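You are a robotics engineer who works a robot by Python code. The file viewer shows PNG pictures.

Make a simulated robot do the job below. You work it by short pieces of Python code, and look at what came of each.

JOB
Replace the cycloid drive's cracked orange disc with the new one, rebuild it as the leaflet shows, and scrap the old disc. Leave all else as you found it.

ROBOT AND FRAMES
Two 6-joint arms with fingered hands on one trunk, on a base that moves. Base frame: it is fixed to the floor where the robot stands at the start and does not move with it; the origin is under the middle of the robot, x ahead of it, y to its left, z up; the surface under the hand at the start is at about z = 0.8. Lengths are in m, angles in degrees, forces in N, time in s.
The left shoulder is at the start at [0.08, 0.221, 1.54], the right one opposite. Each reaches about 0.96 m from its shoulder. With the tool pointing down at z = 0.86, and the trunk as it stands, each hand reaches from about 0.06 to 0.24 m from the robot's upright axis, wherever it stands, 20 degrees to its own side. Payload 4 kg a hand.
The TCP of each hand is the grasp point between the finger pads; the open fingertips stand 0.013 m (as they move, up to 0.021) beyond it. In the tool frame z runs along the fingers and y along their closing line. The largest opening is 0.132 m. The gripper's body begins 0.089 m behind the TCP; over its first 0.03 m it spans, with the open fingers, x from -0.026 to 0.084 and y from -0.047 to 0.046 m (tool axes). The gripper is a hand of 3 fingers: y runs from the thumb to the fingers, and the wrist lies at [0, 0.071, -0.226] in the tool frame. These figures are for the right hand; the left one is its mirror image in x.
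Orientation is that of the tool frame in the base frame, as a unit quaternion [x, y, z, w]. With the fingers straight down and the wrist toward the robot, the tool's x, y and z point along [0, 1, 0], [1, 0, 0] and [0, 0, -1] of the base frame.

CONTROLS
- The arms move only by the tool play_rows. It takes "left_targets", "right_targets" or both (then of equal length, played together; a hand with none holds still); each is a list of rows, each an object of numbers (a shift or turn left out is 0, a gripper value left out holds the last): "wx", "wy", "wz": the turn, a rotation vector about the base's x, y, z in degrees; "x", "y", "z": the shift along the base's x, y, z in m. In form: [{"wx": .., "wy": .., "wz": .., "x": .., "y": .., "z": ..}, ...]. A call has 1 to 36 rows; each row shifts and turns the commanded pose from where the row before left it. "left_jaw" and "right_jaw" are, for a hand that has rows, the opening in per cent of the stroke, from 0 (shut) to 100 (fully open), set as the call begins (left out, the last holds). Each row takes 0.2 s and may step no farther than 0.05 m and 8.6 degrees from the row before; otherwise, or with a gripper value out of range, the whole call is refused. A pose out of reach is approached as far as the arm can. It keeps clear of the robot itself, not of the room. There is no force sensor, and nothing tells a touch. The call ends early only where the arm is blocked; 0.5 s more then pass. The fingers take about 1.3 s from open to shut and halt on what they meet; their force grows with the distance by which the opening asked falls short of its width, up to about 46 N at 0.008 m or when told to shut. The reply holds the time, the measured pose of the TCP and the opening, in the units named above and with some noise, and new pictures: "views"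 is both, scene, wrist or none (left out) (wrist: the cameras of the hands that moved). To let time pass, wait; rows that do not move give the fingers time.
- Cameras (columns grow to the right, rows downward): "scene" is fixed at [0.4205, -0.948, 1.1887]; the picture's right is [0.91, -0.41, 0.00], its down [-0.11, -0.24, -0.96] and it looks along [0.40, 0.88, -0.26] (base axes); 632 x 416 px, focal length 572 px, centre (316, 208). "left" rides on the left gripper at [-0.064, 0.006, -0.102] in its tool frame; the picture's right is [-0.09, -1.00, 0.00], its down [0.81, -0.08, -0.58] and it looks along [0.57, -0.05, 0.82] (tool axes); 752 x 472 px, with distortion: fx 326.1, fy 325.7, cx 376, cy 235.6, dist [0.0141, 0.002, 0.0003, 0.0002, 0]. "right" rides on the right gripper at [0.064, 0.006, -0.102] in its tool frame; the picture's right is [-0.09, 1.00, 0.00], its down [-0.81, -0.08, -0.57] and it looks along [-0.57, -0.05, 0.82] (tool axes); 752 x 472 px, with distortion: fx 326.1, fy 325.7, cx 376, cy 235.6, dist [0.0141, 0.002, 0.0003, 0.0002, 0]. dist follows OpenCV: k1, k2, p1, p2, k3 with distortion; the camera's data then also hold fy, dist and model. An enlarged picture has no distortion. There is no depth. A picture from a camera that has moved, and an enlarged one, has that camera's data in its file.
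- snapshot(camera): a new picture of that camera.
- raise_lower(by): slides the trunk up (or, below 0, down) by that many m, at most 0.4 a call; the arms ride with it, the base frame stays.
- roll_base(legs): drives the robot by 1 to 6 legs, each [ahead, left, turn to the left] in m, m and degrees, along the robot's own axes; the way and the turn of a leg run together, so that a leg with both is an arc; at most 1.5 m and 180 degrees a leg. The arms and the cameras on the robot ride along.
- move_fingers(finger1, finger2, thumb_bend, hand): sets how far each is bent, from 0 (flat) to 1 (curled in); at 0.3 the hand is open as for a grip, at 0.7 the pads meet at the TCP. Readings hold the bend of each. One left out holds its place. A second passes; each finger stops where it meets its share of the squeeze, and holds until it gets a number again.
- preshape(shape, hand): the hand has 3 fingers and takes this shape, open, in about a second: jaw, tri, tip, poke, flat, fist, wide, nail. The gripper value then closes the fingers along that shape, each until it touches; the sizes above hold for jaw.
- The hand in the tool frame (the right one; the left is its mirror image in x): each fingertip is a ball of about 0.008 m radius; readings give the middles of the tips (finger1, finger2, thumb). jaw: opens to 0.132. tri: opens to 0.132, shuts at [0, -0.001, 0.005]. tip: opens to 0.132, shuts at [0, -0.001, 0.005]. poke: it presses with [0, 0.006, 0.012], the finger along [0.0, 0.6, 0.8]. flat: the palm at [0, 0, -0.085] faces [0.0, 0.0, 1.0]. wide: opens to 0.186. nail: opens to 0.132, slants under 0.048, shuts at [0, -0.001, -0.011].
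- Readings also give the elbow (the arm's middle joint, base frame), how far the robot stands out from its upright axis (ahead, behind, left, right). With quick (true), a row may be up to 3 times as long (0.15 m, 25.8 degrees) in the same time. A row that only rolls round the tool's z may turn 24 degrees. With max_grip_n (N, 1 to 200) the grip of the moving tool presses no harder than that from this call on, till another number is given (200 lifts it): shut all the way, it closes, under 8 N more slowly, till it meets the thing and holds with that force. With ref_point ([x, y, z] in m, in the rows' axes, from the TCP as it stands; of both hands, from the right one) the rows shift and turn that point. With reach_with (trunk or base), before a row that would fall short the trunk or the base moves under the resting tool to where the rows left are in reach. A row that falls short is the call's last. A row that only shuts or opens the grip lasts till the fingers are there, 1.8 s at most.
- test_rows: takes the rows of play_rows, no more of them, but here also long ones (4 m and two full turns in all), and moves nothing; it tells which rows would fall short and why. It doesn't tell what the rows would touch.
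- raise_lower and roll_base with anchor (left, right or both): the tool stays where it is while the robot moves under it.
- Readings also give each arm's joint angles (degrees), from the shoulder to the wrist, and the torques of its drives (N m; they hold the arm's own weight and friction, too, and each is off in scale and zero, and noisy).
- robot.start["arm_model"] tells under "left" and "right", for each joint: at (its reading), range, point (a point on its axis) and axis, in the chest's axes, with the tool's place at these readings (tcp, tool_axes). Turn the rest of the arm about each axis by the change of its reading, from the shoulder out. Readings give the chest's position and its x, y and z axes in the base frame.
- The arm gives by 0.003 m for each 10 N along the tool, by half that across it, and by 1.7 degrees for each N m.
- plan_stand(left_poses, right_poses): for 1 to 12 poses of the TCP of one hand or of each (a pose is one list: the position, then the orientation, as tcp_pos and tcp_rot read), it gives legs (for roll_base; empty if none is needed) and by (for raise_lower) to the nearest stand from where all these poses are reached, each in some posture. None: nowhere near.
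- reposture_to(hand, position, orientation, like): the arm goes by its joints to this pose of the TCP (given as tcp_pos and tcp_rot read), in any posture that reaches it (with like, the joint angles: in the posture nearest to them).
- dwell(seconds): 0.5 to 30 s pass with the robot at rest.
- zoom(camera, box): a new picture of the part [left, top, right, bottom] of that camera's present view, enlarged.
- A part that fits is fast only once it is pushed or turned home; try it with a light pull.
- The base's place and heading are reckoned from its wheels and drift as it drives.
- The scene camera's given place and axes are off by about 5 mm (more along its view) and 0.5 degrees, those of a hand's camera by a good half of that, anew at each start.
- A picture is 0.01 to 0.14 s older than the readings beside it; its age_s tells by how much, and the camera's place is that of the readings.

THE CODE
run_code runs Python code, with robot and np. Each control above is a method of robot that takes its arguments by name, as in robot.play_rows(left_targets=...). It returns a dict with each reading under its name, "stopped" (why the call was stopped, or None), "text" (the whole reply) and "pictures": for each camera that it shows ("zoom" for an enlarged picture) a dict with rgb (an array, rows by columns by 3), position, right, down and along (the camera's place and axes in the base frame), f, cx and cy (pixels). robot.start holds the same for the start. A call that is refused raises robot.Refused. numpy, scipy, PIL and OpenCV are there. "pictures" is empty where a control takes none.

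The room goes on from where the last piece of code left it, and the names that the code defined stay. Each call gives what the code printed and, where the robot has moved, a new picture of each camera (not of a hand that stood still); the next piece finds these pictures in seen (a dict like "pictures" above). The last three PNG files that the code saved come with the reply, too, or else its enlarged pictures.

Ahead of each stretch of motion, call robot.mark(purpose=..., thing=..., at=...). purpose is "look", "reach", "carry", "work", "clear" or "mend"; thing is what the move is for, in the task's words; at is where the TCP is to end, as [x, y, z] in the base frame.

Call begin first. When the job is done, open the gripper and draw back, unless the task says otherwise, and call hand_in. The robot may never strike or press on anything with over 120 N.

Request:
begin()

```text
The code runs in /workdir/runs/start0.
clock: 0.0
left_tcp_pos: [0.7282, 0.2206, 1.0082]
left_tcp_rot: [0.685, 0.686, 0.176, 0.174]
left_opening: 0.1317
left_shape: jaw
left_bend: [0.3, 0.3, 0.3]
left_fingertips: [[-0.0119, 0.074, 0.0041], [0.0119, 0.0734, 0.0048], [-0.0001, -0.0746, 0.0039]]
left_joint angles: [0.0, 36.6, 0.0, 56.8, 0.0, -104.6, 0.0]
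left_joint torques: [1.64, 19.35, 1.56, 6.76, -0.21, 0.23, -0.44]
left_elbow: [0.3357, 0.2208, 1.2592]
right_tcp_pos: [0.6508, -0.2553, 0.9848]
right_tcp_rot: [0.707, 0.707, -0.001, -0.001]
right_opening: 0.1319
right_shape: jaw
right_bend: [0.3, 0.3, 0.3]
right_fingertips: [[0.0122, 0.0742, 0.0054], [-0.0123, 0.0739, 0.0048], [-0.0001, -0.075, 0.0033]]
right_joint angles: [3.2, 50.8, 0.0, 25.3, -2.2, -116.0, -3.4]
right_joint torques: [0.46, 29.94, -0.6, 4.52, -0.21, -1.0, 0.03]
right_elbow: [0.3963, -0.2389, 1.3327]
trunk travel left (down, up): [-0.792, 0.048]
robot x, y, heading: [-0.0012, -0.0008, 0.3]
stands out: [0.807, 0.29, 0.292, 0.297]
chest position: [0.0055, 0.0006, 1.538]
chest axes: [[1.0, 0.0, -0.0038], [0.0, 1.0, 0.0001], [0.0038, -0.0001, 1.0]]
at 0 s; pictures: scene, right, left
```

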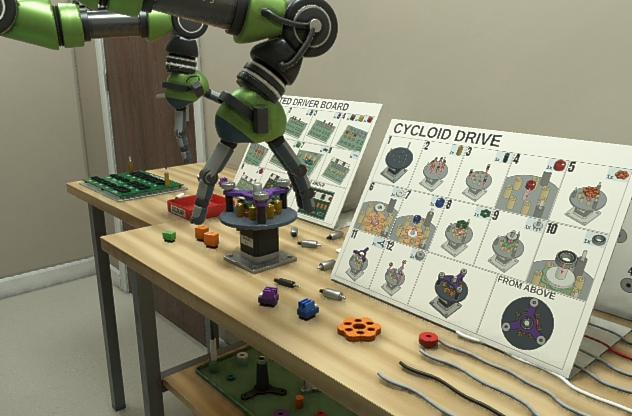

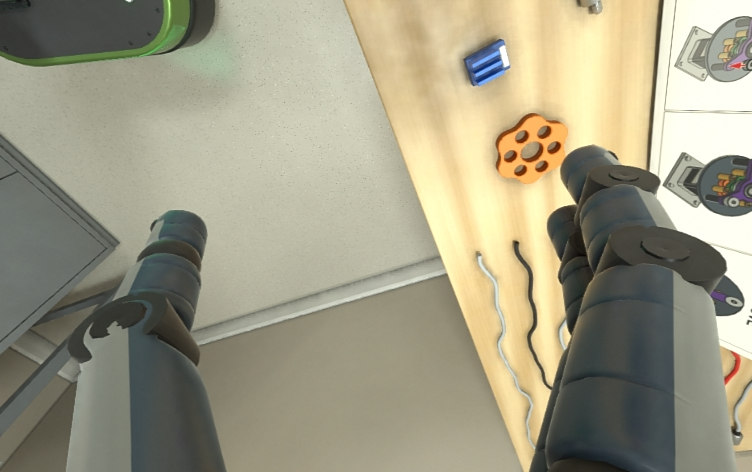

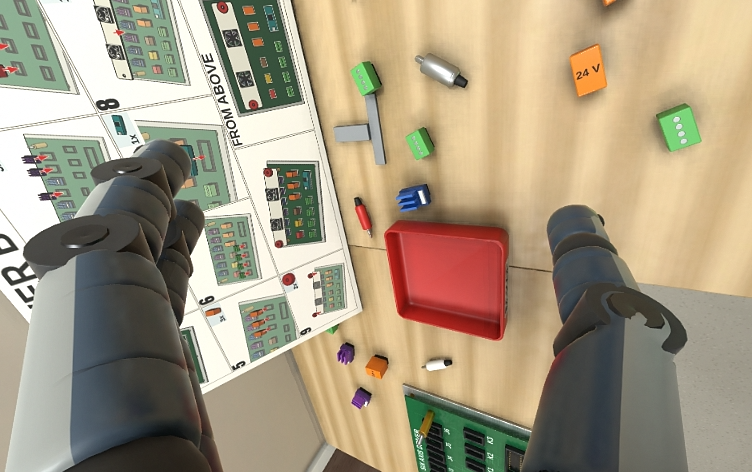

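```python
from PIL import Image
import os
print(robot.start.keys())
print(robot.start['arm_model'])
def zoom(cam, box, name):
    r = robot.zoom(camera=cam, box=box)
    p = r['pictures']['zoom']
    Image.fromarray(p['rgb']).save(name+'.png')
    return p
z1=zoom('scene',[335,110,635,380],'z1')
z2=zoom('scene',[200,165,320,285],'z2')
z3=zoom('scene',[150,165,240,255],'z3')
print(z1['rgb'].shape, {k:v for k,v in z1.items() if k!='rgb'})
```

```text
dict_keys(['stopped', 'text', 'clock', 'left_tcp_pos', 'left_tcp_rot', 'left_opening', 'left_shape', 'left_bend', 'left_fingertips', 'left_joint angles', 'left_joint torques', 'left_elbow', 'right_tcp_pos', 'right_tcp_rot', 'right_opening', 'right_shape', 'right_bend', 'right_fingertips', 'right_joint angles', 'right_joint torques', 'right_elbow', 'trunk travel left (down, up)', 'robot x, y, heading', 'stands out', 'chest position', 'chest axes', 'pictures', 'arm_model'])
{'left': {'at': [0.0, 36.61, 0.0, 56.76, -0.01, -104.57, -0.04], 'range': [[-107.0, 107.0], [-66.0, 124.0], [0.0, 0.0], [2.0, 147.0], [-164.0, 164.0], [-115.0, 115.0], [-172.0, 172.0]], 'point': [[0.0737, 0.221, 0.104], [0.0741, 0.221, 0.0004], [0.1415, 0.221, -0.0896], [0.3293, 0.2209, -0.277], [0.4409, 0.2209, -0.308], [0.673, 0.2209, -0.2934], [0.6597, 0.2209, -0.3621]], 'axis': [[-0.0038, 0.0001, 1.0], [-0.0001, -1.0, 0.0001], [0.0, 0.0, 0.0], [-0.0001, -1.0, 0.0001], [-0.998, 0.0, -0.0626], [0.0, -1.0, -0.0001], [0.1904, -0.0001, 0.9817]], 'slides': [False, False, False, False, False, False, False], 'tcp': [0.7206, 0.2209, -0.525], 'tool_axes': [[0.0007, 1.0, 0.0], [0.8744, -0.0006, 0.4852], [0.4852, -0.0003, -0.8744]]}, 'right': {'at': [3.16, 50.83, 0.0, 25.34, -2.25, -115.99, -3.41], 'range': [[-107.0, 107.0], [-66.0, 124.0], [0.0, 0.0], [2.0, 147.0],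 [-164.0, 164.0], [-115.0, 115.0], [-172.0, 172.0]], 'point': [[0.0737, -0.2207, 0.1041], [0.0741, -0.2207, 0.0005], [0.1614, -0.2255, -0.0703], [0.3891, -0.238, -0.2058], [0.4864, -0.2434, -0.2684], [0.7121, -0.2558, -0.3231], [0.6674, -0.2558, -0.377]], 'axis': [[0.0038, -0.0001, -1.0], [-0.0551, -0.9985, -0.0001], [0.0, 0.0, 0.0], [-0.0551, -0.9985, -0.0001], [0.9705, -0.0535, -0.2353], [-0.0458, -0.9982, 0.038], [-0.6381, 0.0, -0.7699]], 'slides': [False, False, False, False, False, False, False], 'tcp': [0.6428, -0.2558, -0.5491], 'tool_axes': [[0.0, 1.0, -0.0001], [1.0, 0.0, 0.0061], [0.0061, -0.0001, -1.0]]}}
Traceback (most recent call last):
  File "code1", line 11, in <module>
    z1=zoom('scene',[335,110,635,380],'z1')
  File "code1", line 7, in zoom
    r = robot.zoom(camera=cam, box=box)
Refused: 635 is not a number from 0 to 632
at 0 s; pictures: none, as the robot has not moved
```

```python
z1=zoom('scene',[335,110,632,385],'z1')
z2=zoom('scene',[200,165,320,285],'z2')
z3=zoom('scene',[150,165,240,255],'z3')
print(z1['rgb'].shape, {k:v for k,v in z1.items() if k!='rgb'})
```

```text
(416, 632, 3) {'position': array([ 0.4205, -0.948 ,  1.1887]), 'right': array([ 0.9104, -0.4137,  0.    ]), 'down': array([-0.1093, -0.2406, -0.9644]), 'along': array([ 0.399 ,  0.878 , -0.2643]), 'f': 864.5, 'cx': 154.0, 'cy': 148.2, 'age_s': 0.041}
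at 0 s; pictures: z1.png, z2.png, z3.png
```

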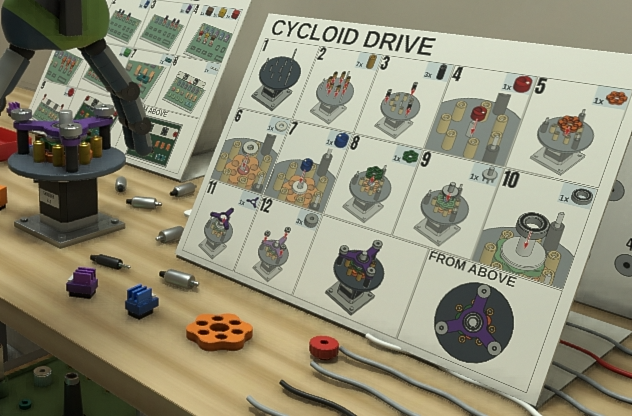

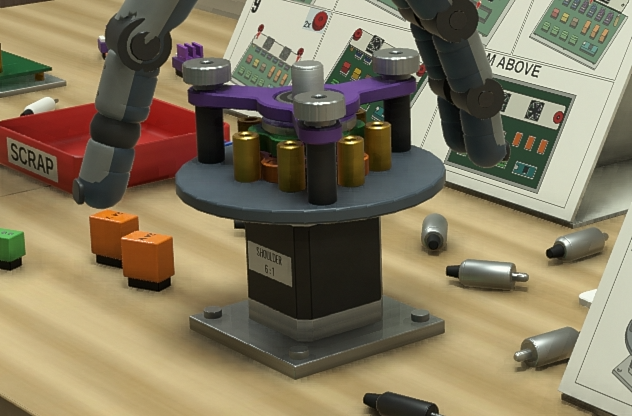

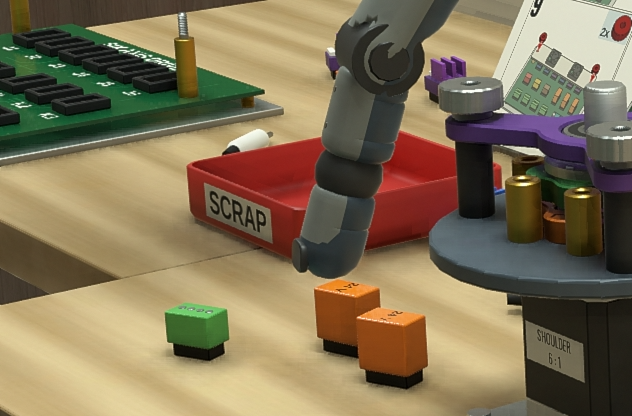

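```python
def zs(box,name):
    return zoom('scene',box,name)
a=zs([378,135,478,203],'a'); b=zs([455,140,555,208],'b'); c=zs([530,155,630,225],'c')
```

```text
at 0 s; pictures: a.png, b.png, c.png
```

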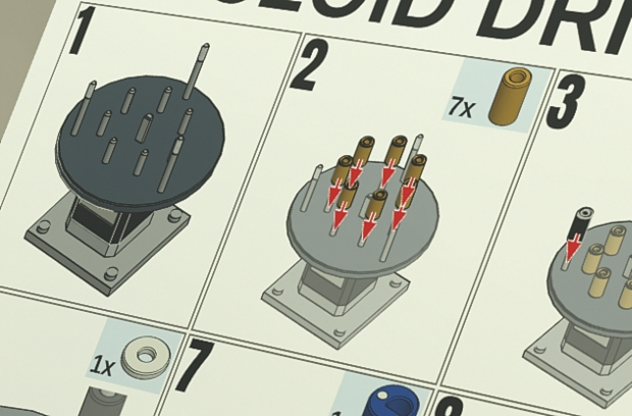

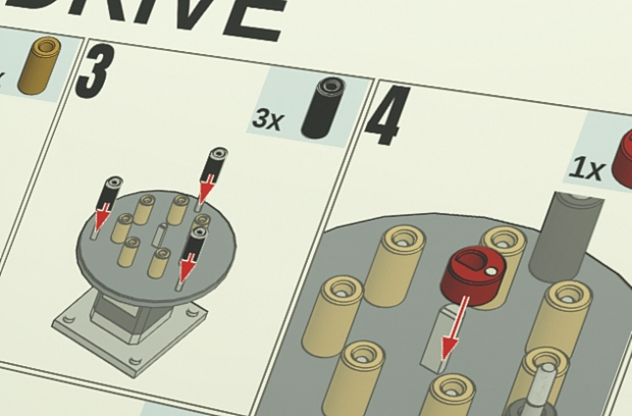

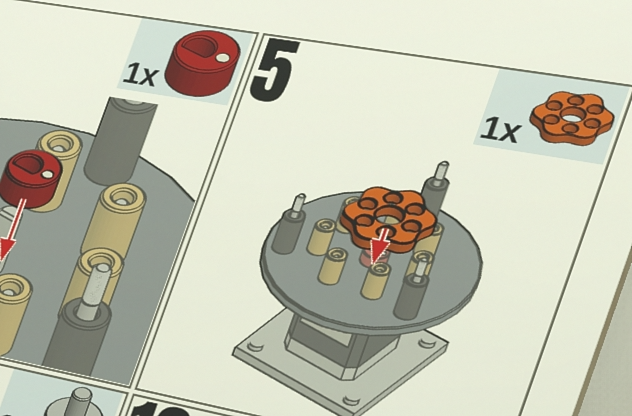

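```python
a=zs([353,180,453,255],'a'); b=zs([432,195,532,270],'b'); c=zs([520,215,620,305],'c')
```

```text
at 0 s; pictures: a.png, b.png, c.png
```

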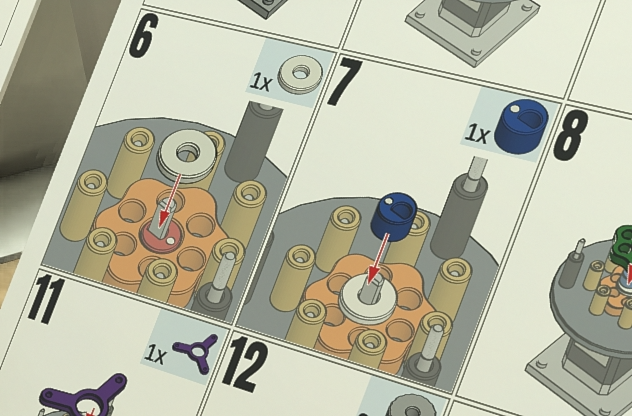

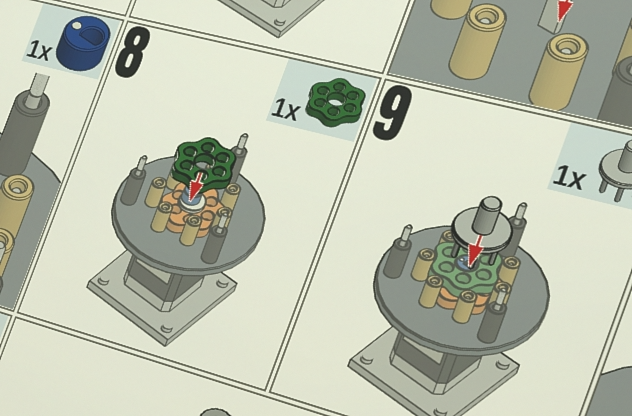

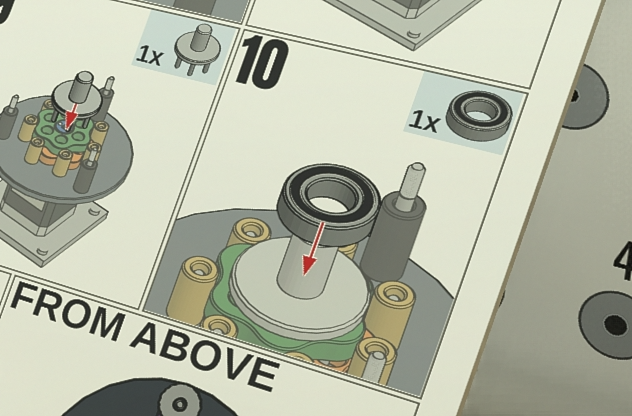

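```python
a=zs([333,228,433,305],'a'); b=zs([405,255,505,330],'b'); c=zs([480,270,590,365],'c')
```

```text
at 0 s; pictures: a.png, b.png, c.png
```

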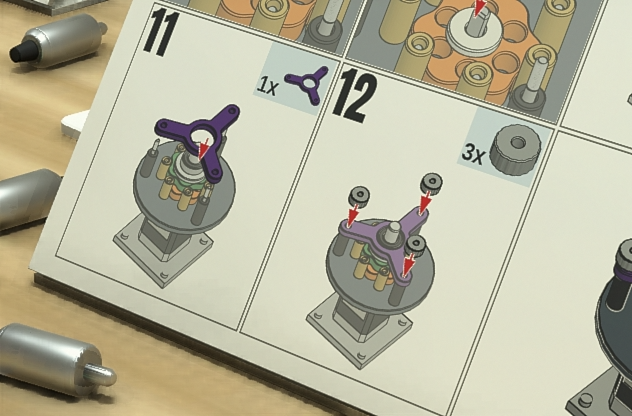

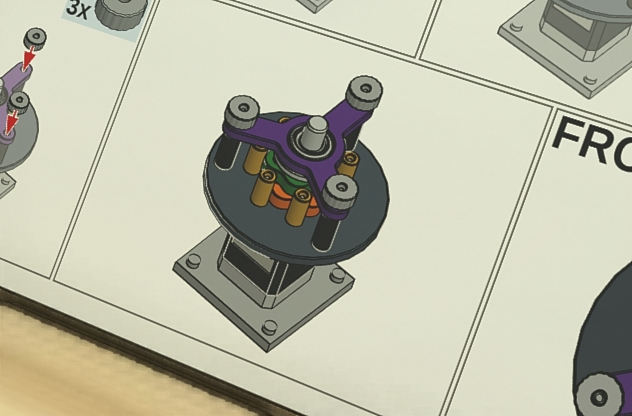

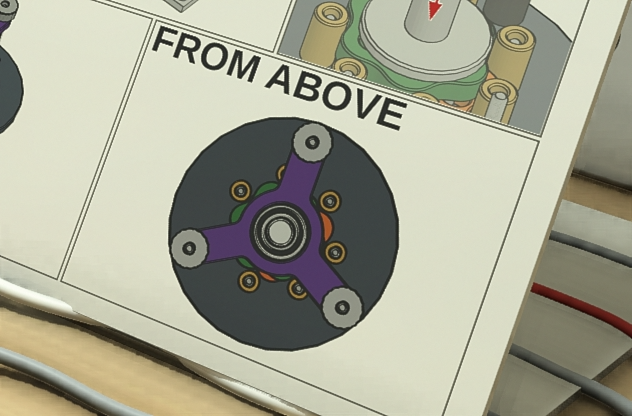

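```python
a=zs([215,172,305,232],'a'); b=zs([325,305,395,351],'b'); c=zoom('right',[470,100,595,200],'c')
for k in ['scene','left','right']:
    p=robot.start['pictures'][k]; print(k,{q:v for q,v in p.items() if q!='rgb'})
```

```text
scene {'position': array([ 0.4205, -0.948 ,  1.1887]), 'right': array([ 0.9104, -0.4137,  0.    ]), 'down': array([-0.1093, -0.2406, -0.9644]), 'along': array([ 0.399 ,  0.878 , -0.2643]), 'f': 571.5, 'cx': 316.0, 'cy': 208.0, 'age_s': 0.041}
left {'position': array([0.6842, 0.1567, 1.1027]), 'right': array([-0.8749, -0.0903, -0.4757]), 'down': array([-0.3394,  0.8152,  0.4693]), 'along': array([ 0.3455,  0.572 , -0.7439]), 'f': 326.1, 'cx': 376.0, 'cy': 235.6, 'fy': 325.7, 'dist': array([0.0141, 0.002 , 0.0003, 0.0002, 0.    ]), 'model': 'radial', 'age_s': 0.039}
right {'position': array([ 0.6564, -0.1915,  1.0875]), 'right': array([ 9.957e-01, -9.270e-02,  5.000e-04]), 'down': array([-0.0762, -0.8146,  0.575 ]), 'along': array([-0.053 , -0.5726, -0.8181]), 'f': 326.1, 'cx': 376.0, 'cy': 235.6, 'fy': 325.7, 'dist': array([0.0141, 0.002 , 0.0003, 0.0002, 0.    ]), 'model': 'radial', 'age_s': 0.019}
at 0 s; pictures: a.png, b.png, c.png
```

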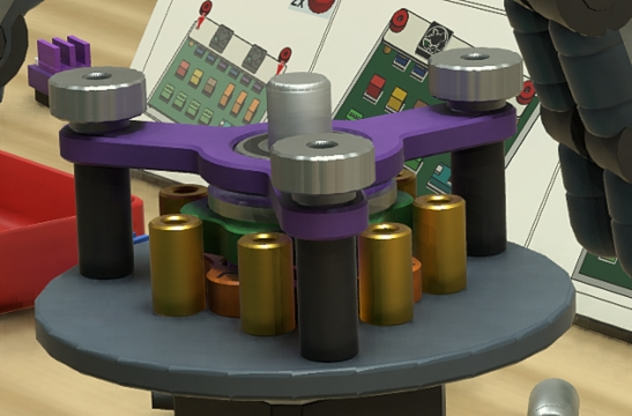

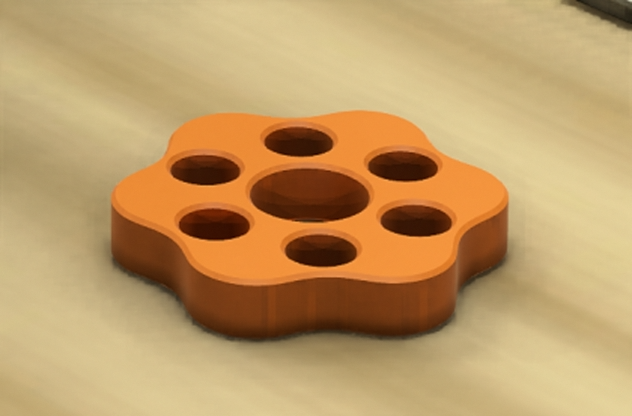

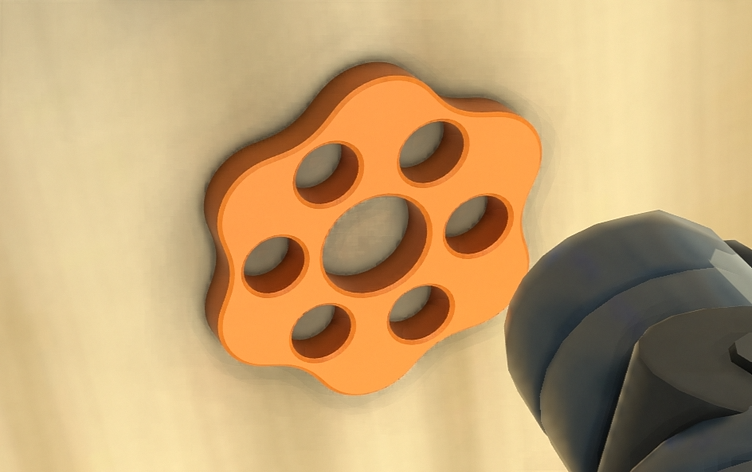

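```python
import cv2
from scipy.spatial.transform import Rotation as Rot
np.set_printoptions(precision=4, suppress=True, linewidth=150)
def ray(p,u,v):
    fy=p.get('fy',p['f'])
    x=(u-p['cx'])/p['f']; y=(v-p['cy'])/fy
    if 'dist' in p and p['dist'] is not None:
        K=np.array([[p['f'],0,p['cx']],[0,fy,p['cy']],[0,0,1]])
        x,y=cv2.undistortPoints(np.array([[[u,v]]],float),K,np.array(p['dist']))[0,0]
    d=np.array(p['along'])+x*np.array(p['right'])+y*np.array(p['down'])
    return np.array(p['position']), d/np.linalg.norm(d)
def onz(p,u,v,z):
    o,d=ray(p,u,v); return o+d*(z-o[2])/d[2]
def tri(*obs):
    A=np.zeros((3,3));b=np.zeros(3);rs=[ray(*o) for o in obs]
    for o,d in rs:
        M=np.eye(3)-np.outer(d,d);A+=M;b+=M@o
    X=np.linalg.solve(A,b)
    return X,[round(float(np.linalg.norm(np.cross(X-o,d))),4) for o,d in rs]
def proj(p,X):
    X=np.atleast_2d(np.array(X,float))-np.array(p['position'])
    z=X@np.array(p['along']);x=X@np.array(p['right'])/z;y=X@np.array(p['down'])/z
    if 'dist' in p and p['dist'] is not None:
        k1,k2,p1,p2,k3=p['dist'];r2=x*x+y*y;s=1+k1*r2+k2*r2*r2+k3*r2**3
        x,y=x*s+2*p1*x*y+p2*(r2+2*x*x),y*s+p1*(r2+2*y*y)+2*p2*x*y
    return np.stack([p['cx']+p['f']*x,p['cy']+p.get('fy',p['f'])*y],1)
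S0=robot.start['pictures']['scene'];L0=robot.start['pictures']['left'];R0=robot.start['pictures']['right']
print('disc top',tri((b,310,193),(c,377,245)))
disc_s=b;disc_r=c;drive_s=a
print('green conn',tri((S0,169,233),(L0,680,130)))
print('24V',tri((S0,202,227),(L0,589,71)))
print('blue',tri((S0,308,302),(R0,488,62)))
for n,(u,v) in dict(base_near=(297,378),base_l=(191,333),base_r=(444,335)).items():
    print(n,onz(z2,u,v,0.8))
for n,(u,v) in dict(a=(386,228),b=(506,230),c=(503,338),d=(398,314)).items():
    print('tray',n,onz(L0,u,v,0.825))
print('edge',onz(R0,345,0,.8),onz(R0,440,258,.8),onz(S0,101,238,.8),onz(S0,316,405,.8),onz(L0,630,283,.8))
print('leaflet',onz(S0,331,279,.8),onz(S0,573,380,.8),onz(R0,660,0,.8),onz(R0,648,170,.8))
```

```text
disc top (array([ 0.7801, -0.3063,  0.8154]), [0.0009, 0.0009])
green conn (array([0.6107, 0.2045, 0.8257]), [0.0008, 0.0008])
24V (array([0.6736, 0.1785, 0.8382]), [0.0003, 0.0003])
blue (array([ 0.7324, -0.2313,  0.8295]), [0.0007, 0.0007])
base_near [ 0.7189 -0.0224  0.8   ]
base_l [0.6866 0.0652 0.8   ]
base_r [0.8131 0.0043 0.8   ]
tray a [0.8021 0.3553 0.825 ]
tray b [0.6852 0.3107 0.825 ]
tray c [0.6486 0.4382 0.825 ]
tray d [0.77   0.4758 0.825 ]
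edge [ 0.6348 -0.1866  0.8   ] [ 0.707  -0.4303  0.8   ] [0.4832 0.3122 0.8   ] [ 0.6559 -0.4301  0.8   ] [0.5745 0.3365 0.8   ]
leaflet [ 0.8347 -0.1007  0.8   ] [ 0.9641 -0.5137  0.8   ] [ 0.856  -0.2088  0.8   ] [ 0.8979 -0.3416  0.8   ]
at 0 s; pictures: none, as the robot has not moved
```

```python
from scipy.optimize import least_squares
AM=robot.start['arm_model']
def fk(hand,q,full=False):
    m=AM[hand];R=np.eye(3);t=np.zeros(3);pts=[]
    for i in range(7):
        ax=np.array(m['axis'][i]);pt=np.array(m['point'][i])
        pts.append(R@pt+t)
        if np.linalg.norm(ax)<.5: continue
        Ri=Rot.from_rotvec(ax/np.linalg.norm(ax)*np.radians(q[i]-m['at'][i])).as_matrix()
        t=t+R@(pt-Ri@pt);R=R@Ri
    P=R@np.array(m['tcp'])+t;T=R@np.array(m['tool_axes']).T
    return (P,T,pts) if full else (P,T)
def Rdown(yaw):
    return Rot.from_euler('z',yaw,degrees=True).as_matrix()@np.array([[0,1,0],[1,0,0],[0,0,-1.]]).T
idx=[0,1,3,4,5,6]
def ik(hand,P,T,q0):
    rg=np.array(AM[hand]['range'])[idx]
    def f(x):
        q=np.zeros(7);q[idx]=x;p,t=fk(hand,q)
        return np.r_[(p-P)*1000,Rot.from_matrix(t@T.T).as_rotvec()*200]
    x0=np.clip(np.array(q0)[idx],rg[:,0]+.01,rg[:,1]-.01)
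    s=least_squares(f,x0,bounds=(rg[:,0],rg[:,1]),max_nfev=40)
    q=np.zeros(7);q[idx]=s.x
    return q,np.linalg.norm(s.fun)
q0=AM['right']['at']
for (x,y,z) in [(0.74,0.035,-0.59),(0.6,0.035,-0.5),(0.55,-0.1,-0.5),(0.55,-0.1,-0.6),(0.55,-0.1,-0.4)]:
    print((x,y,z))
    for sgn in (1,-1):
        q=q0;out=[]
        for yaw in range(0,sgn*241,sgn*30):
            q,e=ik('right',np.array([x,y,z]),Rdown(yaw),q)
            out.append(f"{yaw}:{'ok' if e<1 else 'X'}{np.round(q[4:]).astype(int).tolist()}")
        print('  ',' '.join(out))
```

```text
(0.74, 0.035, -0.59)
   0:X[12, -88, 17] 30:X[-5, -90, -7] 60:X[-22, -85, -30] 90:X[-36, -75, -52] 120:X[-44, -61, -73] 150:X[-46, -45, -97] 180:X[-30, -29, -135] 210:X[-12, -17, -172] 240:X[-32, -8, -172]
   0:X[12, -88, 17] -30:X[28, -81, 39] -60:X[40, -70, 61] -90:X[46, -55, 82] -120:X[43, -38, 110] -150:X[15, -25, 159] -180:X[20, -14, 172] -210:X[43, 0, 172] -240:X[136, 61, 107]
(0.6, 0.035, -0.5)
   0:X[16, -115, 25] 30:X[-2, -109, -4] 60:X[-20, -106, -29] 90:X[-33, -97, -53] 120:X[-41, -84, -76] 150:X[-41, -69, -102] 180:X[-27, -54, -137] 210:X[-8, -47, -172] 240:X[-21, -43, -172]
   0:X[16, -115, 25] -30:X[30, -100, 47] -60:X[40, -88, 70] -90:X[42, -73, 94] -120:X[33, -58, 126] -150:X[6, -48, 172] -180:X[18, -45, 172] -210:X[34, -37, 172] -240:X[139, 84, 104]
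(0.55, -0.1, -0.5)
   0:X[9, -115, 13] 30:X[-10, -115, -15] 60:X[-26, -112, -40] 90:X[-37, -102, -64] 120:X[-42, -89, -87] 150:X[-38, -73, -115] 180:X[-16, -60, -155] 210:X[-12, -57, -172] 240:X[-25, -53, -172]
   0:X[9, -115, 13] -30:X[25, -112, 39] -60:X[37, -102, 62] -90:X[42, -89, 86] -120:X[38, -74, 113] -150:X[18, -61, 153] -180:X[12, -57, 172] -210:X[24, -53, 172] -240:X[42, -44, 172]
(0.55, -0.1, -0.6)
   0:X[9, -115, 14] 30:X[-10, -115, -15] 60:X[-28, -115, -46] 90:ok[-38, -104, -73] 120:ok[-40, -87, -97] 150:ok[-32, -70, -125] 180:ok[-13, -57, -160] 210:X[-12, -52, -172] 240:X[-26, -37, -172]
   0:X[9, -115, 14] -30:X[27, -115, 45] -60:ok[38, -104, 71] -90:ok[40, -88, 96] -120:ok[33, -71, 123] -150:ok[14, -57, 158] -180:X[11, -52, 172] -210:X[26, -39, 172] -240:ok[140, 87, 83]
(0.55, -0.1, -0.4)
   0:X[10, -115, 18] 30:X[-11, -115, -20] 60:X[-27, -115, -50] 90:X[-38, -113, -71] 120:X[-41, -99, -95] 150:X[-34, -85, -123] 180:X[-14, -74, -160] 210:X[-10, -72, -172] 240:X[-19, -69, -172]
   0:X[10, -115, 18] -30:X[27, -115, 48] -60:X[38, -113, 70] -90:X[41, -100, 94] -120:X[35, -86, 121] -150:X[15, -74, 157] -180:X[10, -72, 172] -210:X[18, -69, 172] -240:X[32, -64, 172]
at 0 s; pictures: none, as the robot has not moved
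```

```python
def ik(hand,P,T,q0):
    rg=np.array(AM[hand]['range'])[idx]
    def f(x):
        q=np.zeros(7);q[idx]=x;p,t=fk(hand,q)
        return np.r_[(p-P)*1000,Rot.from_matrix(t@T.T).as_rotvec()*200]
    x0=np.clip(np.array(q0)[idx],rg[:,0]+.5,rg[:,1]-.5)
    s=least_squares(f,x0,bounds=(rg[:,0],rg[:,1]),max_nfev=200,x_scale=10.)
    q=np.zeros(7);q[idx]=s.x
    return q,np.linalg.norm(s.fun)
for (x,y,z) in [(0.6,0.035,-0.5),(0.55,-0.1,-0.5),(0.55,-0.1,-0.6)]:
    print((x,y,z))
    for sgn in (1,-1):
        q=q0
        for yaw in range(0,sgn*181,sgn*45):
            q,e=ik('right',np.array([x,y,z]),Rdown(yaw),q)
            print('  ',yaw,round(e,1),np.round(q).astype(int))
```

```text
(0.6, 0.035, -0.5)
   0 10.0 [ -23   59    0   17   16 -115   25]
   45 6.9 [ -28   66    0    2  -11 -108  -17]
   90 26.8 [-32  65   0   2 -33 -97 -53]
   135 60.0 [-33  65   0   2 -42 -77 -88]
   180 90.3 [ -30   65    0    2  -27  -54 -137]
   0 10.0 [ -23   59    0   17   16 -115   25]
   -45 31.3 [-20  65   0   2  36 -94  59]
   -90 65.4 [-19  64   0   2  42 -73  94]
   -135 93.1 [-23  65   0   2  21 -51 147]
   -180 132.2 [-19  64   0   2  18 -45 172]
(0.55, -0.1, -0.5)
   0 62.6 [ -13   62    0    2    9 -115   13]
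   45 65.3 [ -18   63    0    2  -18 -115  -27]
   90 89.1 [ -22   62    0    2  -37 -102  -64]
   135 123.7 [ -23   62    0    2  -41  -81 -100]
   180 150.5 [ -18   62    0    2  -16  -60 -155]
   0 62.6 [ -13   62    0    2    9 -115   13]
   -45 78.5 [  -7   62    0    2   32 -108   51]
   -90 110.6 [ -5  62   0   2  42 -89  86]
   -135 143.4 [ -8  62   0   2  31 -67 131]
   -180 163.5 [ -9  62   0   2  12 -57 172]
(0.55, -0.1, -0.6)
   0 26.8 [ -13   41    0   31    9 -115   14]
   45 21.9 [ -18   32    0   48  -19 -115  -31]
   90 0.0 [ -22   21    0   69  -38 -104  -73]
   135 0.0 [ -22   12    0   82  -37  -78 -110]
   180 0.0 [ -17    6    0   89  -13  -57 -160]
   0 26.8 [ -13   41    0   31    9 -115   14]
   -45 0.0 [  -8   24    0   64   33 -111   59]
   -90 0.0 [ -6  15   0  77  40 -88  96]
   -135 0.0 [ -9   7   0  87  25 -63 139]
   -180 60.0 [ -8   4   0  89  11 -52 172]
at 0 s; pictures: none, as the robot has not moved
```

```python
def ikb(hand,P,yaw,T=None):
    best=None
    y=(yaw+180)%360-180
    for g in ([ -10,15,0,75,-np.sign(y)*30,-85,-y*0.9],[ -10,35,0,50,0,-100,-y*0.8]):
        q,e=ik(hand,np.array(P),Rdown(yaw) if T is None else T,g)
        if best is None or e<best[1]: best=(q,e)
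        if e<.5: break
    return best
for x,y in [(0.74,0.035),(0.65,0.0),(0.55,-0.1),(0.45,-0.1),(0.55,-0.22)]:
  for z in (-0.35,-0.45,-0.55,-0.65):
    ok=[yaw for yaw in range(-180,180,15) if ikb('right',(x,y,z),yaw)[1]<.5]
    print((x,y,z),ok)
```

```text
(0.74, 0.035, -0.35) [-150, -135, -120, -105, -90, -75, 120, 135, 150, 165]
(0.74, 0.035, -0.45) [-150, -135, -120, -105, 150, 165]
(0.74, 0.035, -0.55) [-150]
(0.74, 0.035, -0.65) []
(0.65, 0.0, -0.35) [-150, -135, -120, -105, -90, -75, 120, 135, 150, 165]
(0.65, 0.0, -0.45) [-150, -135, -120, -105, -90, -75, -60, -45, 0, 45, 90, 105, 120, 135, 150, 165]
(0.65, 0.0, -0.55) [-150, -135, -120, -105, -90, -75, -60, 105, 120, 135, 150, 165]
(0.65, 0.0, -0.65) [-150, -135, -120, -105, 150, 165]
(0.55, -0.1, -0.35) [-150, -135, -120, -105, 135, 150, 165]
(0.55, -0.1, -0.45) [-150, -135, -120, -105, -90, -75, 105, 120, 135, 150, 165]
(0.55, -0.1, -0.55) [-150, -135, -120, -105, -90, -75, -60, 90, 105, 120, 135, 150, 165]
(0.55, -0.1, -0.65) [-150, -135, -120, -105, -90, -75, -60, -45, -30, -15, 0, 15, 30, 45, 60, 75, 90, 105, 120, 135, 150, 165]
(0.45, -0.1, -0.35) [-150, -135, -120, -105, 150, 165]
(0.45, -0.1, -0.45) [-150, -135, -120, -105, -90, 120, 135, 150, 165]
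(0.45, -0.1, -0.55) [-150, -135, -120, -105, -90, -75, -60, 105, 120, 135, 150, 165]
(0.45, -0.1, -0.65) [-150, -135, -120, -105, -90, -75, -60, -45, 75, 90, 105, 120, 135, 150, 165]
(0.55, -0.22, -0.35) [-165, -150, -135, -120, 120, 135, 150, 165]
(0.55, -0.22, -0.45) [-165, -150, -135, -120, -105, -90, 105, 120, 135, 150, 165]
(0.55, -0.22, -0.55) [-165, -150, -135, -120, -105, -90, -75, 75, 90, 105, 120, 135, 150, 165]
(0.55, -0.22, -0.65) [-165, -150, -135, -120, -105, -90, -75, -60, -45, -30, -15, 15, 30, 45, 60, 75, 90, 105, 120, 135, 150, 165]
at 0 s; pictures: none, as the robot has not moved
```

```python
a=zoom('right',[630,0,752,110],'a'); b=zoom('scene',[372,245,422,295],'b'); c=zoom('scene',[60,150,400,416],'c')
for uv in [(213,15),(190,40),(160,55),(20,66)]:
    print(onz(R0,*uv,0.1),onz(R0,*uv,0.3))
for zt in (0.8,0.806,0.81):
    print(zt,'edge',onz(R0,345,0,zt),onz(R0,440,258,zt),onz(S0,101,238,zt),onz(S0,350,410,zt),onz(L0,630,283,zt))
print('disc bottom', tri((disc_s,305,221),(disc_r,345,277)))
```

```text
[ 0.2506 -0.1754  0.1   ] [ 0.3328 -0.1787  0.3   ]
[ 0.1712 -0.2218  0.1   ] [ 0.2695 -0.2157  0.3   ]
[ 0.0783 -0.2479  0.1   ] [ 0.1954 -0.2365  0.3   ]
[-0.3005 -0.2436  0.1   ] [-0.1067 -0.233   0.3   ]
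0.8 edge [ 0.6348 -0.1866  0.8   ] [ 0.707  -0.4303  0.8   ] [0.4832 0.3122 0.8   ] [ 0.6868 -0.4545  0.8   ] [0.5745 0.3365 0.8   ]
0.806 edge [ 0.6353 -0.1867  0.806 ] [ 0.7059 -0.4254  0.806 ] [0.4822 0.2927 0.806 ] [ 0.6826 -0.4621  0.806 ] [0.5767 0.3329 0.806 ]
0.81 edge [ 0.6356 -0.1867  0.81  ] [ 0.7052 -0.422   0.81  ] [0.4815 0.2798 0.81  ] [ 0.6799 -0.4672  0.81  ] [0.5781 0.3306 0.81  ]
disc bottom (array([ 0.7758, -0.3125,  0.8144]), [0.0009, 0.0009])
at 0 s; pictures: a.png, b.png, c.png
```

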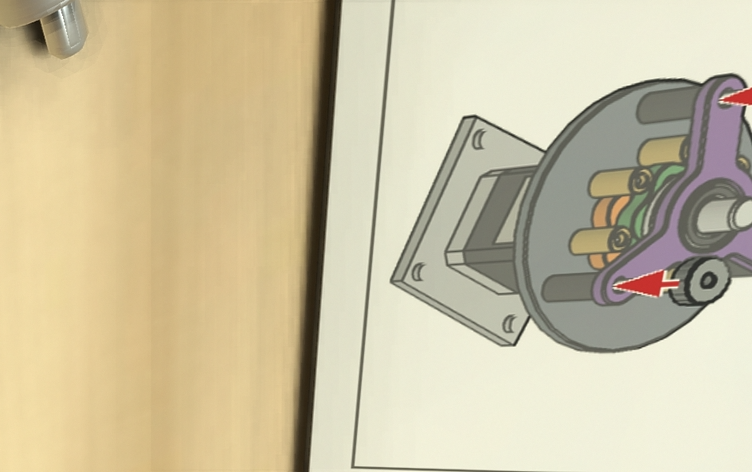

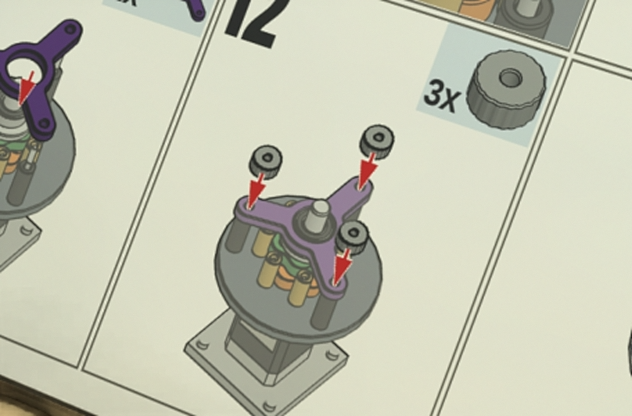

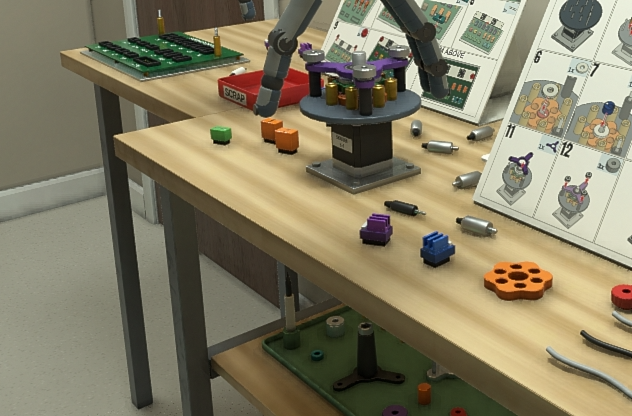

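```python
def rng(hand,P,step=15):
    return ''.join('#' if ikb(hand,P,yaw)[1]<.5 else '.' for yaw in range(-180,180,step))
print(' '*22+'-180  -90   0     90')
for z in (-0.58,-0.63,-0.73):
  for x,y in [(0.5,-0.05),(0.55,-0.05),(0.6,-0.05),(0.65,-0.05),(0.55,-0.15),(0.6,-0.15),(0.65,-0.15),(0.6,-0.36)]:
    print(f'{x:.2f} {y:.2f} {z:.2f}     ',rng('right',(x,y,z)))
```

```text
                      -180  -90   0     90
0.50 -0.05 -0.58      ..########........######
0.55 -0.05 -0.58      ..########.......#######
0.60 -0.05 -0.58      ..######################
0.65 -0.05 -0.58      ..#######.........######
0.55 -0.15 -0.58      .########........#######
0.60 -0.15 -0.58      .#########......########
0.65 -0.15 -0.58      .#########......########
0.60 -0.36 -0.58      #########.....#########.
0.50 -0.05 -0.63      ..#########......#######
0.55 -0.05 -0.63      ..######################
0.60 -0.05 -0.63      ..########.......#######
0.65 -0.05 -0.63      ..#####.............####
0.55 -0.15 -0.63      .##########....#########
0.60 -0.15 -0.63      .###########..##########
0.65 -0.15 -0.63      .#######..........######
0.60 -0.36 -0.63      #########.....#########.
0.50 -0.05 -0.73      ..#########......#######
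0.55 -0.05 -0.73      ..######............####
0.60 -0.05 -0.73      ..###.................##
0.65 -0.05 -0.73      ........................
0.55 -0.15 -0.73      .########........#######
0.60 -0.15 -0.73      .#####..............####
0.65 -0.15 -0.73      .#.....................#
0.60 -0.36 -0.73      ####...............####.
at 0 s; pictures: none, as the robot has not moved
```

```python
ST={'r':robot.start}
LOG=[]
def upd(r):
    if 'right_tcp_pos' in r: ST['r']=r
    if r.get('stopped'): print('STOPPED:',r['stopped'])
    return r
def pose(hand,r=None):
    r=r or ST['r']
    return np.array(r[hand+'_tcp_pos'],float),Rot.from_quat(r[hand+'_tcp_rot']).as_matrix()
def chest(r=None):
    r=r or ST['r']
    return np.array(r['chest position']),np.array(r['chest axes']).T
def yawof(T): return np.degrees(np.arctan2(T[1,1],T[0,1]))
def rows_from(poses):
    rows=[]
    for (p0,T0),(p1,T1) in zip(poses[:-1],poses[1:]):
        d=p1-p0;w=Rot.from_matrix(T1@T0.T).as_rotvec(degrees=True)
        rows.append(dict(x=float(d[0]),y=float(d[1]),z=float(d[2]),wx=float(w[0]),wy=float(w[1]),wz=float(w[2])))
    return rows
def maxstep(rows):
    return max(np.linalg.norm([r['x'],r['y'],r['z']]) for r in rows),max(np.linalg.norm([r['wx'],r['wy'],r['wz']]) for r in rows)
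def ease(n,a=0.2):
    t=(np.arange(n)+.5)/n
    v=np.minimum(1,np.minimum(t,1-t)/a+0.15)
    return np.r_[0,np.cumsum(v)/v.sum()]
def jointpath(hand,P1,T1,n,guess):
    c,C=chest();qa=np.array(ST['r'][hand+'_joint angles'])
    qb,e=ik(hand,C.T@(P1-c),C.T@T1,guess);print(hand,'goal q',np.round(qb),round(e,2))
    p0,T0=pose(hand);out=[]
    for s in ease(n,0.15):
        p,T=fk(hand,qa+(qb-qa)*s);out.append((C@p+c,C@T))
    dp=p0-out[0][0];dR=Rot.from_matrix(T0@out[0][1].T).as_rotvec()
    return [(p+dp*(1-s),Rot.from_rotvec(dR*(1-s)).as_matrix()@T) for (p,T),s in zip(out,ease(n,0.15))]
PR=jointpath('right',np.array([0.52,-0.17,1.05]),Rdown(-135),26,[-10,20,0,75,30,-70,130])
PL=jointpath('left',np.array([0.47,0.17,1.0]),Rdown(-150),26,[-10,20,0,75,30,-70,130])
for (a,A),(b,B) in list(zip(PR,PL))[::2]: print(a,A[:,2],'|',b,B[:,2])
rr=rows_from(PR);rl=rows_from(PL);print(maxstep(rr),maxstep(rl))
print(robot.test_rows(right_targets=rr,left_targets=rl)['text'])
```

```text
right goal q [ -0.   4.   0. 111.  27. -85. 140.] 0.0
left goal q [ 10. -16.   0. 116.  20. -53. 172.] 125.75
[ 0.6508 -0.2553  0.9848] [-0.0028 -0.     -1.    ] | [0.7282 0.2206 1.0082] [ 0.4793  0.0031 -0.8776]
[ 0.657  -0.2583  0.9808] [ 0.0389 -0.041  -0.9984] | [0.7267 0.2313 1.0033] [ 0.5065  0.0625 -0.86  ]
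[ 0.6672 -0.2644  0.9751] [ 0.1153 -0.1296 -0.9849] | [0.7184 0.2543 0.9942] [ 0.5372  0.1918 -0.8213]
[ 0.673  -0.27    0.9726] [ 0.1733 -0.2219 -0.9596] | [0.7013 0.2777 0.9856] [ 0.526   0.3241 -0.7863]
[ 0.6726 -0.2738  0.9734] [ 0.2022 -0.3021 -0.9316] | [0.6771 0.2972 0.9776] [ 0.4736  0.4314 -0.7678]
[ 0.6664 -0.2749  0.9763] [ 0.2044 -0.3649 -0.9083] | [0.6474 0.311  0.9696] [ 0.3914  0.5027 -0.7708]
[ 0.6548 -0.2729  0.9808] [ 0.185  -0.4055 -0.8952] | [0.6145 0.318  0.9617] [ 0.2938  0.5294 -0.7959]
[ 0.639  -0.2671  0.9864] [ 0.1506 -0.4196 -0.8952] | [0.5806 0.3177 0.9544] [ 0.1966  0.5071 -0.8392]
[ 0.6198 -0.2573  0.9932] [ 0.1089 -0.4042 -0.9082] | [0.548  0.31   0.9488] [ 0.1152  0.4357 -0.8927]
[ 0.5982 -0.2432  1.0015] [ 0.0674 -0.3579 -0.9314] | [0.5187 0.2955 0.9466] [ 0.0626  0.3198 -0.9454]
[ 0.5752 -0.2251  1.012 ] [ 0.0325 -0.2807 -0.9593] | [0.4942 0.2758 0.9494] [ 0.0479  0.1688 -0.9845]
[ 0.5515 -0.2031  1.0257] [ 0.0092 -0.1746 -0.9846] | [0.4749 0.2526 0.959 ] [ 0.0751 -0.0045 -0.9972]
[ 0.5299 -0.1808  1.0415] [ 0.0002 -0.0583 -0.9983] | [0.4623 0.2306 0.9746] [ 0.134  -0.1659 -0.977 ]
[ 0.52 -0.17  1.05] [-0.  0. -1.] | [0.4578 0.2208 0.984 ] [ 0.1704 -0.2376 -0.9563]
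(np.float64(0.01906132663535981), np.float64(6.409515609334169)) (np.float64(0.01740917195428144), np.float64(8.55846303327485))
every row is in reach
left fingertips at the last pose, as now bent (base frame): [[0.384, 0.227, 0.966], [0.385, 0.204, 0.972], [0.531, 0.224, 0.994]]
right fingertips at the last pose, as now bent (base frame): [[0.473, -0.231, 1.047], [0.456, -0.214, 1.047], [0.569, -0.117, 1.048]]
at 0 s; pictures: scene
```

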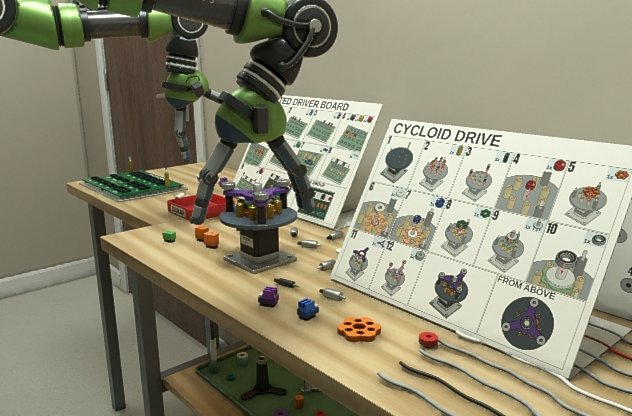

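```python
print(AM['left']['axis'][6],AM['right']['axis'][6])
print(np.array(AM['left']['tool_axes'])@np.array(AM['left']['axis'][6]),np.array(AM['right']['tool_axes'])@np.array(AM['right']['axis'][6]))
for P in [(0.47,0.17,-0.54),(0.5,0.15,-0.54),(0.45,0.12,-0.54)]:
    print(P,rng('left',P))
    for yaw in (-150,-135,-120,-105,-90,135):
        q,e=ikb('left',P,yaw);print('  ',yaw,np.round(q),round(e,1))
```

```text
[0.1904, -0.0001, 0.9817] [-0.6381, 0.0, -0.7699]
[ 0.      0.6428 -0.766 ] [ 0.0001 -0.6428  0.766 ]
(0.47, 0.17, -0.54) .....##..........##.....
   -150 [ 10. -16.   0. 115.  20. -52. 172.] 125.6
   -135 [ 16. -21.   0. 115.  29. -42. 172.] 164.1
   -120 [ 20. -27.   0. 113.  39. -29. 172.] 198.6
   -105 [ -18.    3.    0.  103.  -41. -104.  -99.] 0.0
   -90 [ -17.    5.    0.  100.  -42. -113.  -87.] 0.0
   135 [ -25.  -16.    0.  115.  -20.  -52. -172.] 126.4
(0.5, 0.15, -0.54) .....##..........##.....
   -150 [  7. -11.   0. 110.  21. -52. 172.] 135.7
   -135 [ 12. -16.   0. 109.  30. -40. 172.] 175.2
   -120 [ 15. -22.   0. 107.  42. -25. 172.] 210.2
   -105 [-19.   8.   0.  97. 139. 104.  83.] 0.0
   -90 [ -18.   11.    0.   93.  -41. -113.  -85.] 0.0
   135 [ -24.   -9.    0.  110.  -19.  -54. -172.] 124.6
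(0.45, 0.12, -0.54) .....#...........##.....
   -150 [  6. -20.   0. 116.  25. -47. 172.] 144.1
   -135 [ 12. -26.   0. 115.  34. -36. 172.] 180.2
   -120 [ 15. -31.   0. 112.  45. -23. 172.] 212.2
   -105 [-25.   3.   0. 103. 138. 109.  87.] 0.0
   -90 [ -24.    4.    0.  101.  -41. -115.  -81.] 9.1
   135 [ -30.  -15.    0.  116.  -17.  -56. -172.] 104.1
at 0 s; pictures: none, as the robot has not moved
```

```python
def ikb(hand,P,yaw,T=None):
    best=None;s=1 if hand=='right' else -1
    y=(yaw+180)%360-180
    for g in ([ -10,15,0,75,-s*np.sign(y)*30,-85,-s*y*0.9],[ -10,35,0,50,0,-100,-s*y*0.8]):
        q,e=ik(hand,np.array(P),Rdown(yaw) if T is None else T,g)
        if best is None or e<best[1]: best=(q,e)
        if e<.5: break
    return best
print(rng('left',(0.47,0.17,-0.54)))
PL=jointpath('left',np.array([0.47,0.19,1.0]),Rdown(-150),26,[-10,20,0,75,-30,-70,-130])
for (a,A),(b,B) in list(zip(PR,PL))[::2]: print(a,A[:,2],'|',b,B[:,2])
rr=rows_from(PR);rl=rows_from(PL);print(maxstep(rr),maxstep(rl))
print(robot.test_rows(right_targets=rr,left_targets=rl)['text'])
```

```text
#######..........#######
left goal q [ -11.   -6.    0.  113.  -26.  -76. -139.] 0.0
[ 0.6508 -0.2553  0.9848] [-0.0028 -0.     -1.    ] | [0.7282 0.2206 1.0082] [ 0.4793  0.0031 -0.8776]
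[ 0.657  -0.2583  0.9808] [ 0.0389 -0.041  -0.9984] | [0.7264 0.2121 1.0059] [ 0.4993 -0.041  -0.8655]
[ 0.6672 -0.2644  0.9751] [ 0.1153 -0.1296 -0.9849] | [0.7191 0.1937 1.0015] [ 0.5242 -0.1377 -0.8404]
[ 0.673  -0.27    0.9726] [ 0.1733 -0.2219 -0.9596] | [0.7056 0.1745 0.9974] [ 0.522  -0.2396 -0.8186]
[ 0.6726 -0.2738  0.9734] [ 0.2022 -0.3021 -0.9316] | [0.6872 0.1578 0.9938] [ 0.4912 -0.3281 -0.8069]
[ 0.6664 -0.2749  0.9763] [ 0.2044 -0.3649 -0.9083] | [0.6645 0.1444 0.9904] [ 0.437  -0.3962 -0.8075]
[ 0.6548 -0.2729  0.9808] [ 0.185  -0.4055 -0.8952] | [0.6384 0.1352 0.9872] [ 0.3659 -0.4384 -0.8209]
[ 0.639  -0.2671  0.9864] [ 0.1506 -0.4196 -0.8952] | [0.6103 0.1309 0.9843] [ 0.2854 -0.4503 -0.846 ]
[ 0.6198 -0.2573  0.9932] [ 0.1089 -0.4042 -0.9082] | [0.5812 0.1318 0.9822] [ 0.2035 -0.4296 -0.8798]
[ 0.5982 -0.2432  1.0015] [ 0.0674 -0.3579 -0.9314] | [0.5523 0.1379 0.9815] [ 0.1279 -0.3757 -0.9179]
[ 0.5752 -0.2251  1.012 ] [ 0.0325 -0.2807 -0.9593] | [0.5246 0.149  0.9831] [ 0.0656 -0.2906 -0.9546]
[ 0.5515 -0.2031  1.0257] [ 0.0092 -0.1746 -0.9846] | [0.4991 0.1645 0.9878] [ 0.0222 -0.178  -0.9838]
[ 0.5299 -0.1808  1.0415] [ 0.0002 -0.0583 -0.9983] | [0.4785 0.1815 0.9954] [ 0.0025 -0.0586 -0.9983]
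[ 0.52 -0.17  1.05] [-0.  0. -1.] | [0.47 0.19 1.  ] [ 0. -0. -1.]
(np.float64(0.01906132663535981), np.float64(6.409515609334169)) (np.float64(0.015397380417382775), np.float64(6.7435266304951496))
every row is in reach
left fingertips at the last pose, as now bent (base frame): [[0.398, 0.164, 0.997], [0.41, 0.143, 0.997], [0.534, 0.228, 0.998]]
right fingertips at the last pose, as now bent (base frame): [[0.473, -0.231, 1.047], [0.456, -0.214, 1.047], [0.569, -0.117, 1.048]]
at 0 s; pictures: scene
```

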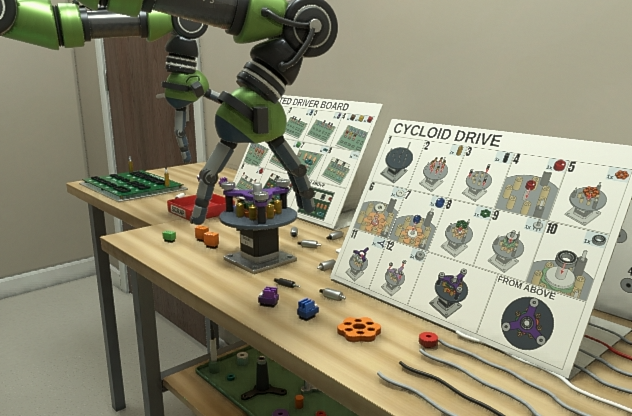

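```python
robot.mark(purpose='reach',thing='cycloid drive thumb nuts',at=[0.72,0.0,1.05])
r=upd(robot.play_rows(right_targets=rr,left_targets=rl))
print(r['text'])
if not r['stopped']:
    r=upd(robot.roll_base(legs=[[0.185,0.04,12]]))
    print(r['text'])
```

```text
clock: 6.5
left_tcp_pos: [0.4698, 0.19, 1.0015]
left_tcp_rot: [0.867, -0.498, 0.0, 0.001]
left_opening: 0.1317
left_shape: jaw
left_bend: [0.3, 0.3, 0.3]
left_fingertips: [[-0.0119, 0.074, 0.0041], [0.0119, 0.0734, 0.0048], [-0.0001, -0.0746, 0.0039]]
left_joint angles: [-11.4, -6.6, 0.0, 113.8, -26.0, -76.5, -139.4]
left_joint torques: [1.28, 5.92, 1.6, 7.66, -0.51, 0.6, -0.32]
left_elbow: [0.0752, 0.2242, 1.1627]
right_tcp_pos: [0.5151, -0.1704, 1.0512]
right_tcp_rot: [0.925, -0.381, -0.002, 0.003]
right_opening: 0.1319
right_shape: jaw
right_bend: [0.3, 0.3, 0.3]
right_fingertips: [[0.0122, 0.0742, 0.0054], [-0.0123, 0.0739, 0.0048], [-0.0001, -0.075, 0.0033]]
right_joint angles: [-0.2, 3.3, 0.0, 112.0, 26.9, -85.5, 140.2]
right_joint torques: [0.67, 13.41, -0.67, 5.81, 0.04, 0.19, 0.06]
right_elbow: [0.1412, -0.2205, 1.1685]
left joints allow a turn about the tool's z of: [20.0, -60.0]
right joints allow a turn about the tool's z of: [30.0, -50.0]
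trunk travel left (down, up): [-0.792, 0.048]
robot x, y, heading: [-0.0012, -0.0008, 0.3]
stands out: [0.583, 0.29, 0.305, 0.293]
chest position: [0.0031, 0.0002, 1.538]
chest axes: [[1.0, 0.0, -0.0018], [0.0, 1.0, 0.0], [0.0018, 0.0, 1.0]]
clock: 8.0
left_tcp_pos: [0.599, 0.3405, 0.9993]
left_tcp_rot: [0.913, -0.408, -0.002, 0.002]
left_opening: 0.1317
left_shape: jaw
left_bend: [0.3, 0.3, 0.3]
left_fingertips: [[-0.0119, 0.074, 0.0041], [0.0119, 0.0734, 0.0048], [-0.0001, -0.0746, 0.0039]]
left_joint angles: [-11.4, -7.0, 0.0, 114.4, -26.0, -76.6, -139.3]
left_joint torques: [0.75, 6.16, 1.19, 8.25, -0.44, 0.6, -0.37]
left_elbow: [0.2014, 0.2918, 1.1657]
right_tcp_pos: [0.7171, -0.0015, 1.0503]
right_tcp_rot: [0.959, -0.285, -0.002, 0.005]
right_opening: 0.1319
right_shape: jaw
right_bend: [0.3, 0.3, 0.3]
right_fingertips: [[0.0122, 0.0742, 0.0054], [-0.0123, 0.0739, 0.0048], [-0.0001, -0.075, 0.0033]]
right_joint angles: [-0.2, 2.9, 0.0, 112.6, 27.0, -85.5, 140.1]
right_joint torques: [1.2, 11.91, -0.35, 5.77, 0.02, 0.08, 0.05]
right_elbow: [0.3548, -0.1297, 1.1666]
trunk travel left (down, up): [-0.792, 0.048]
robot x, y, heading: [0.1787, 0.0579, 11.8]
stands out: [0.586, 0.29, 0.308, 0.29]
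chest position: [0.1861, 0.0625, 1.5387]
chest axes: [[0.9793, 0.2023, -0.0071], [-0.2023, 0.9793, -0.0018], [0.0065, 0.0032, 1.0]]
at 8 s; pictures: scene, right, left
```

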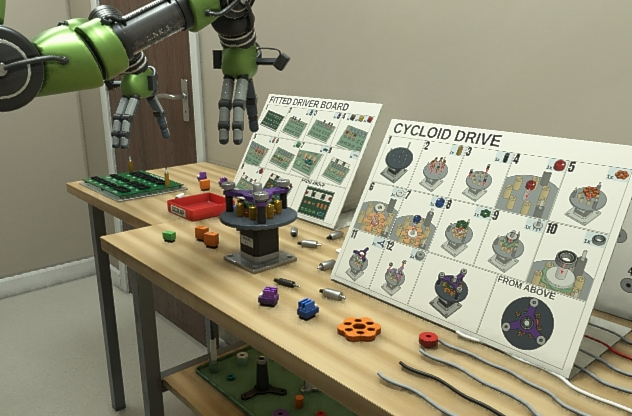

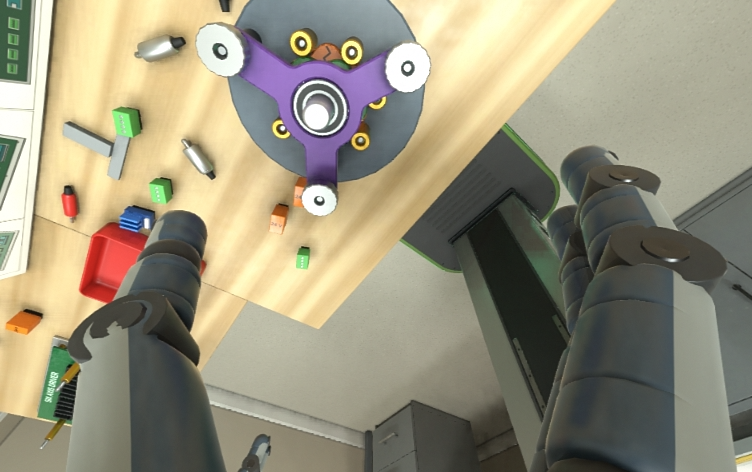

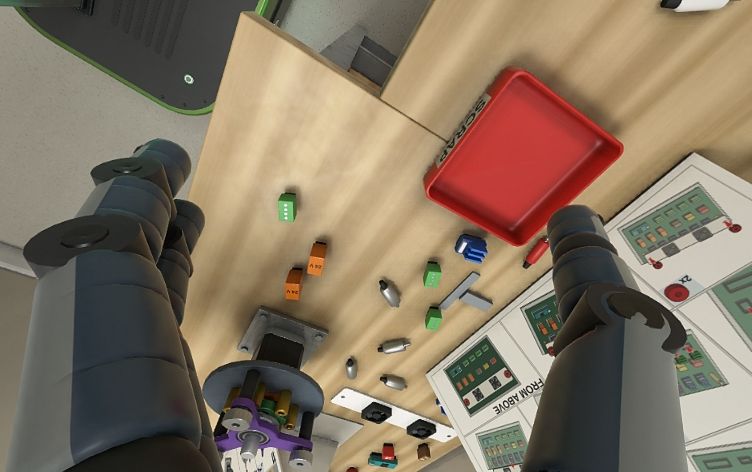

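```python
V1=dict(seen)
a=zoom('right',[185,0,445,225],'a'); b=zoom('right',[258,20,393,160],'b'); c=zoom('left',[195,345,340,472],'c')
V1r=a;V1rb=b;V1l=c
```

```text
at 8 s; pictures: a.png, b.png, c.png
```

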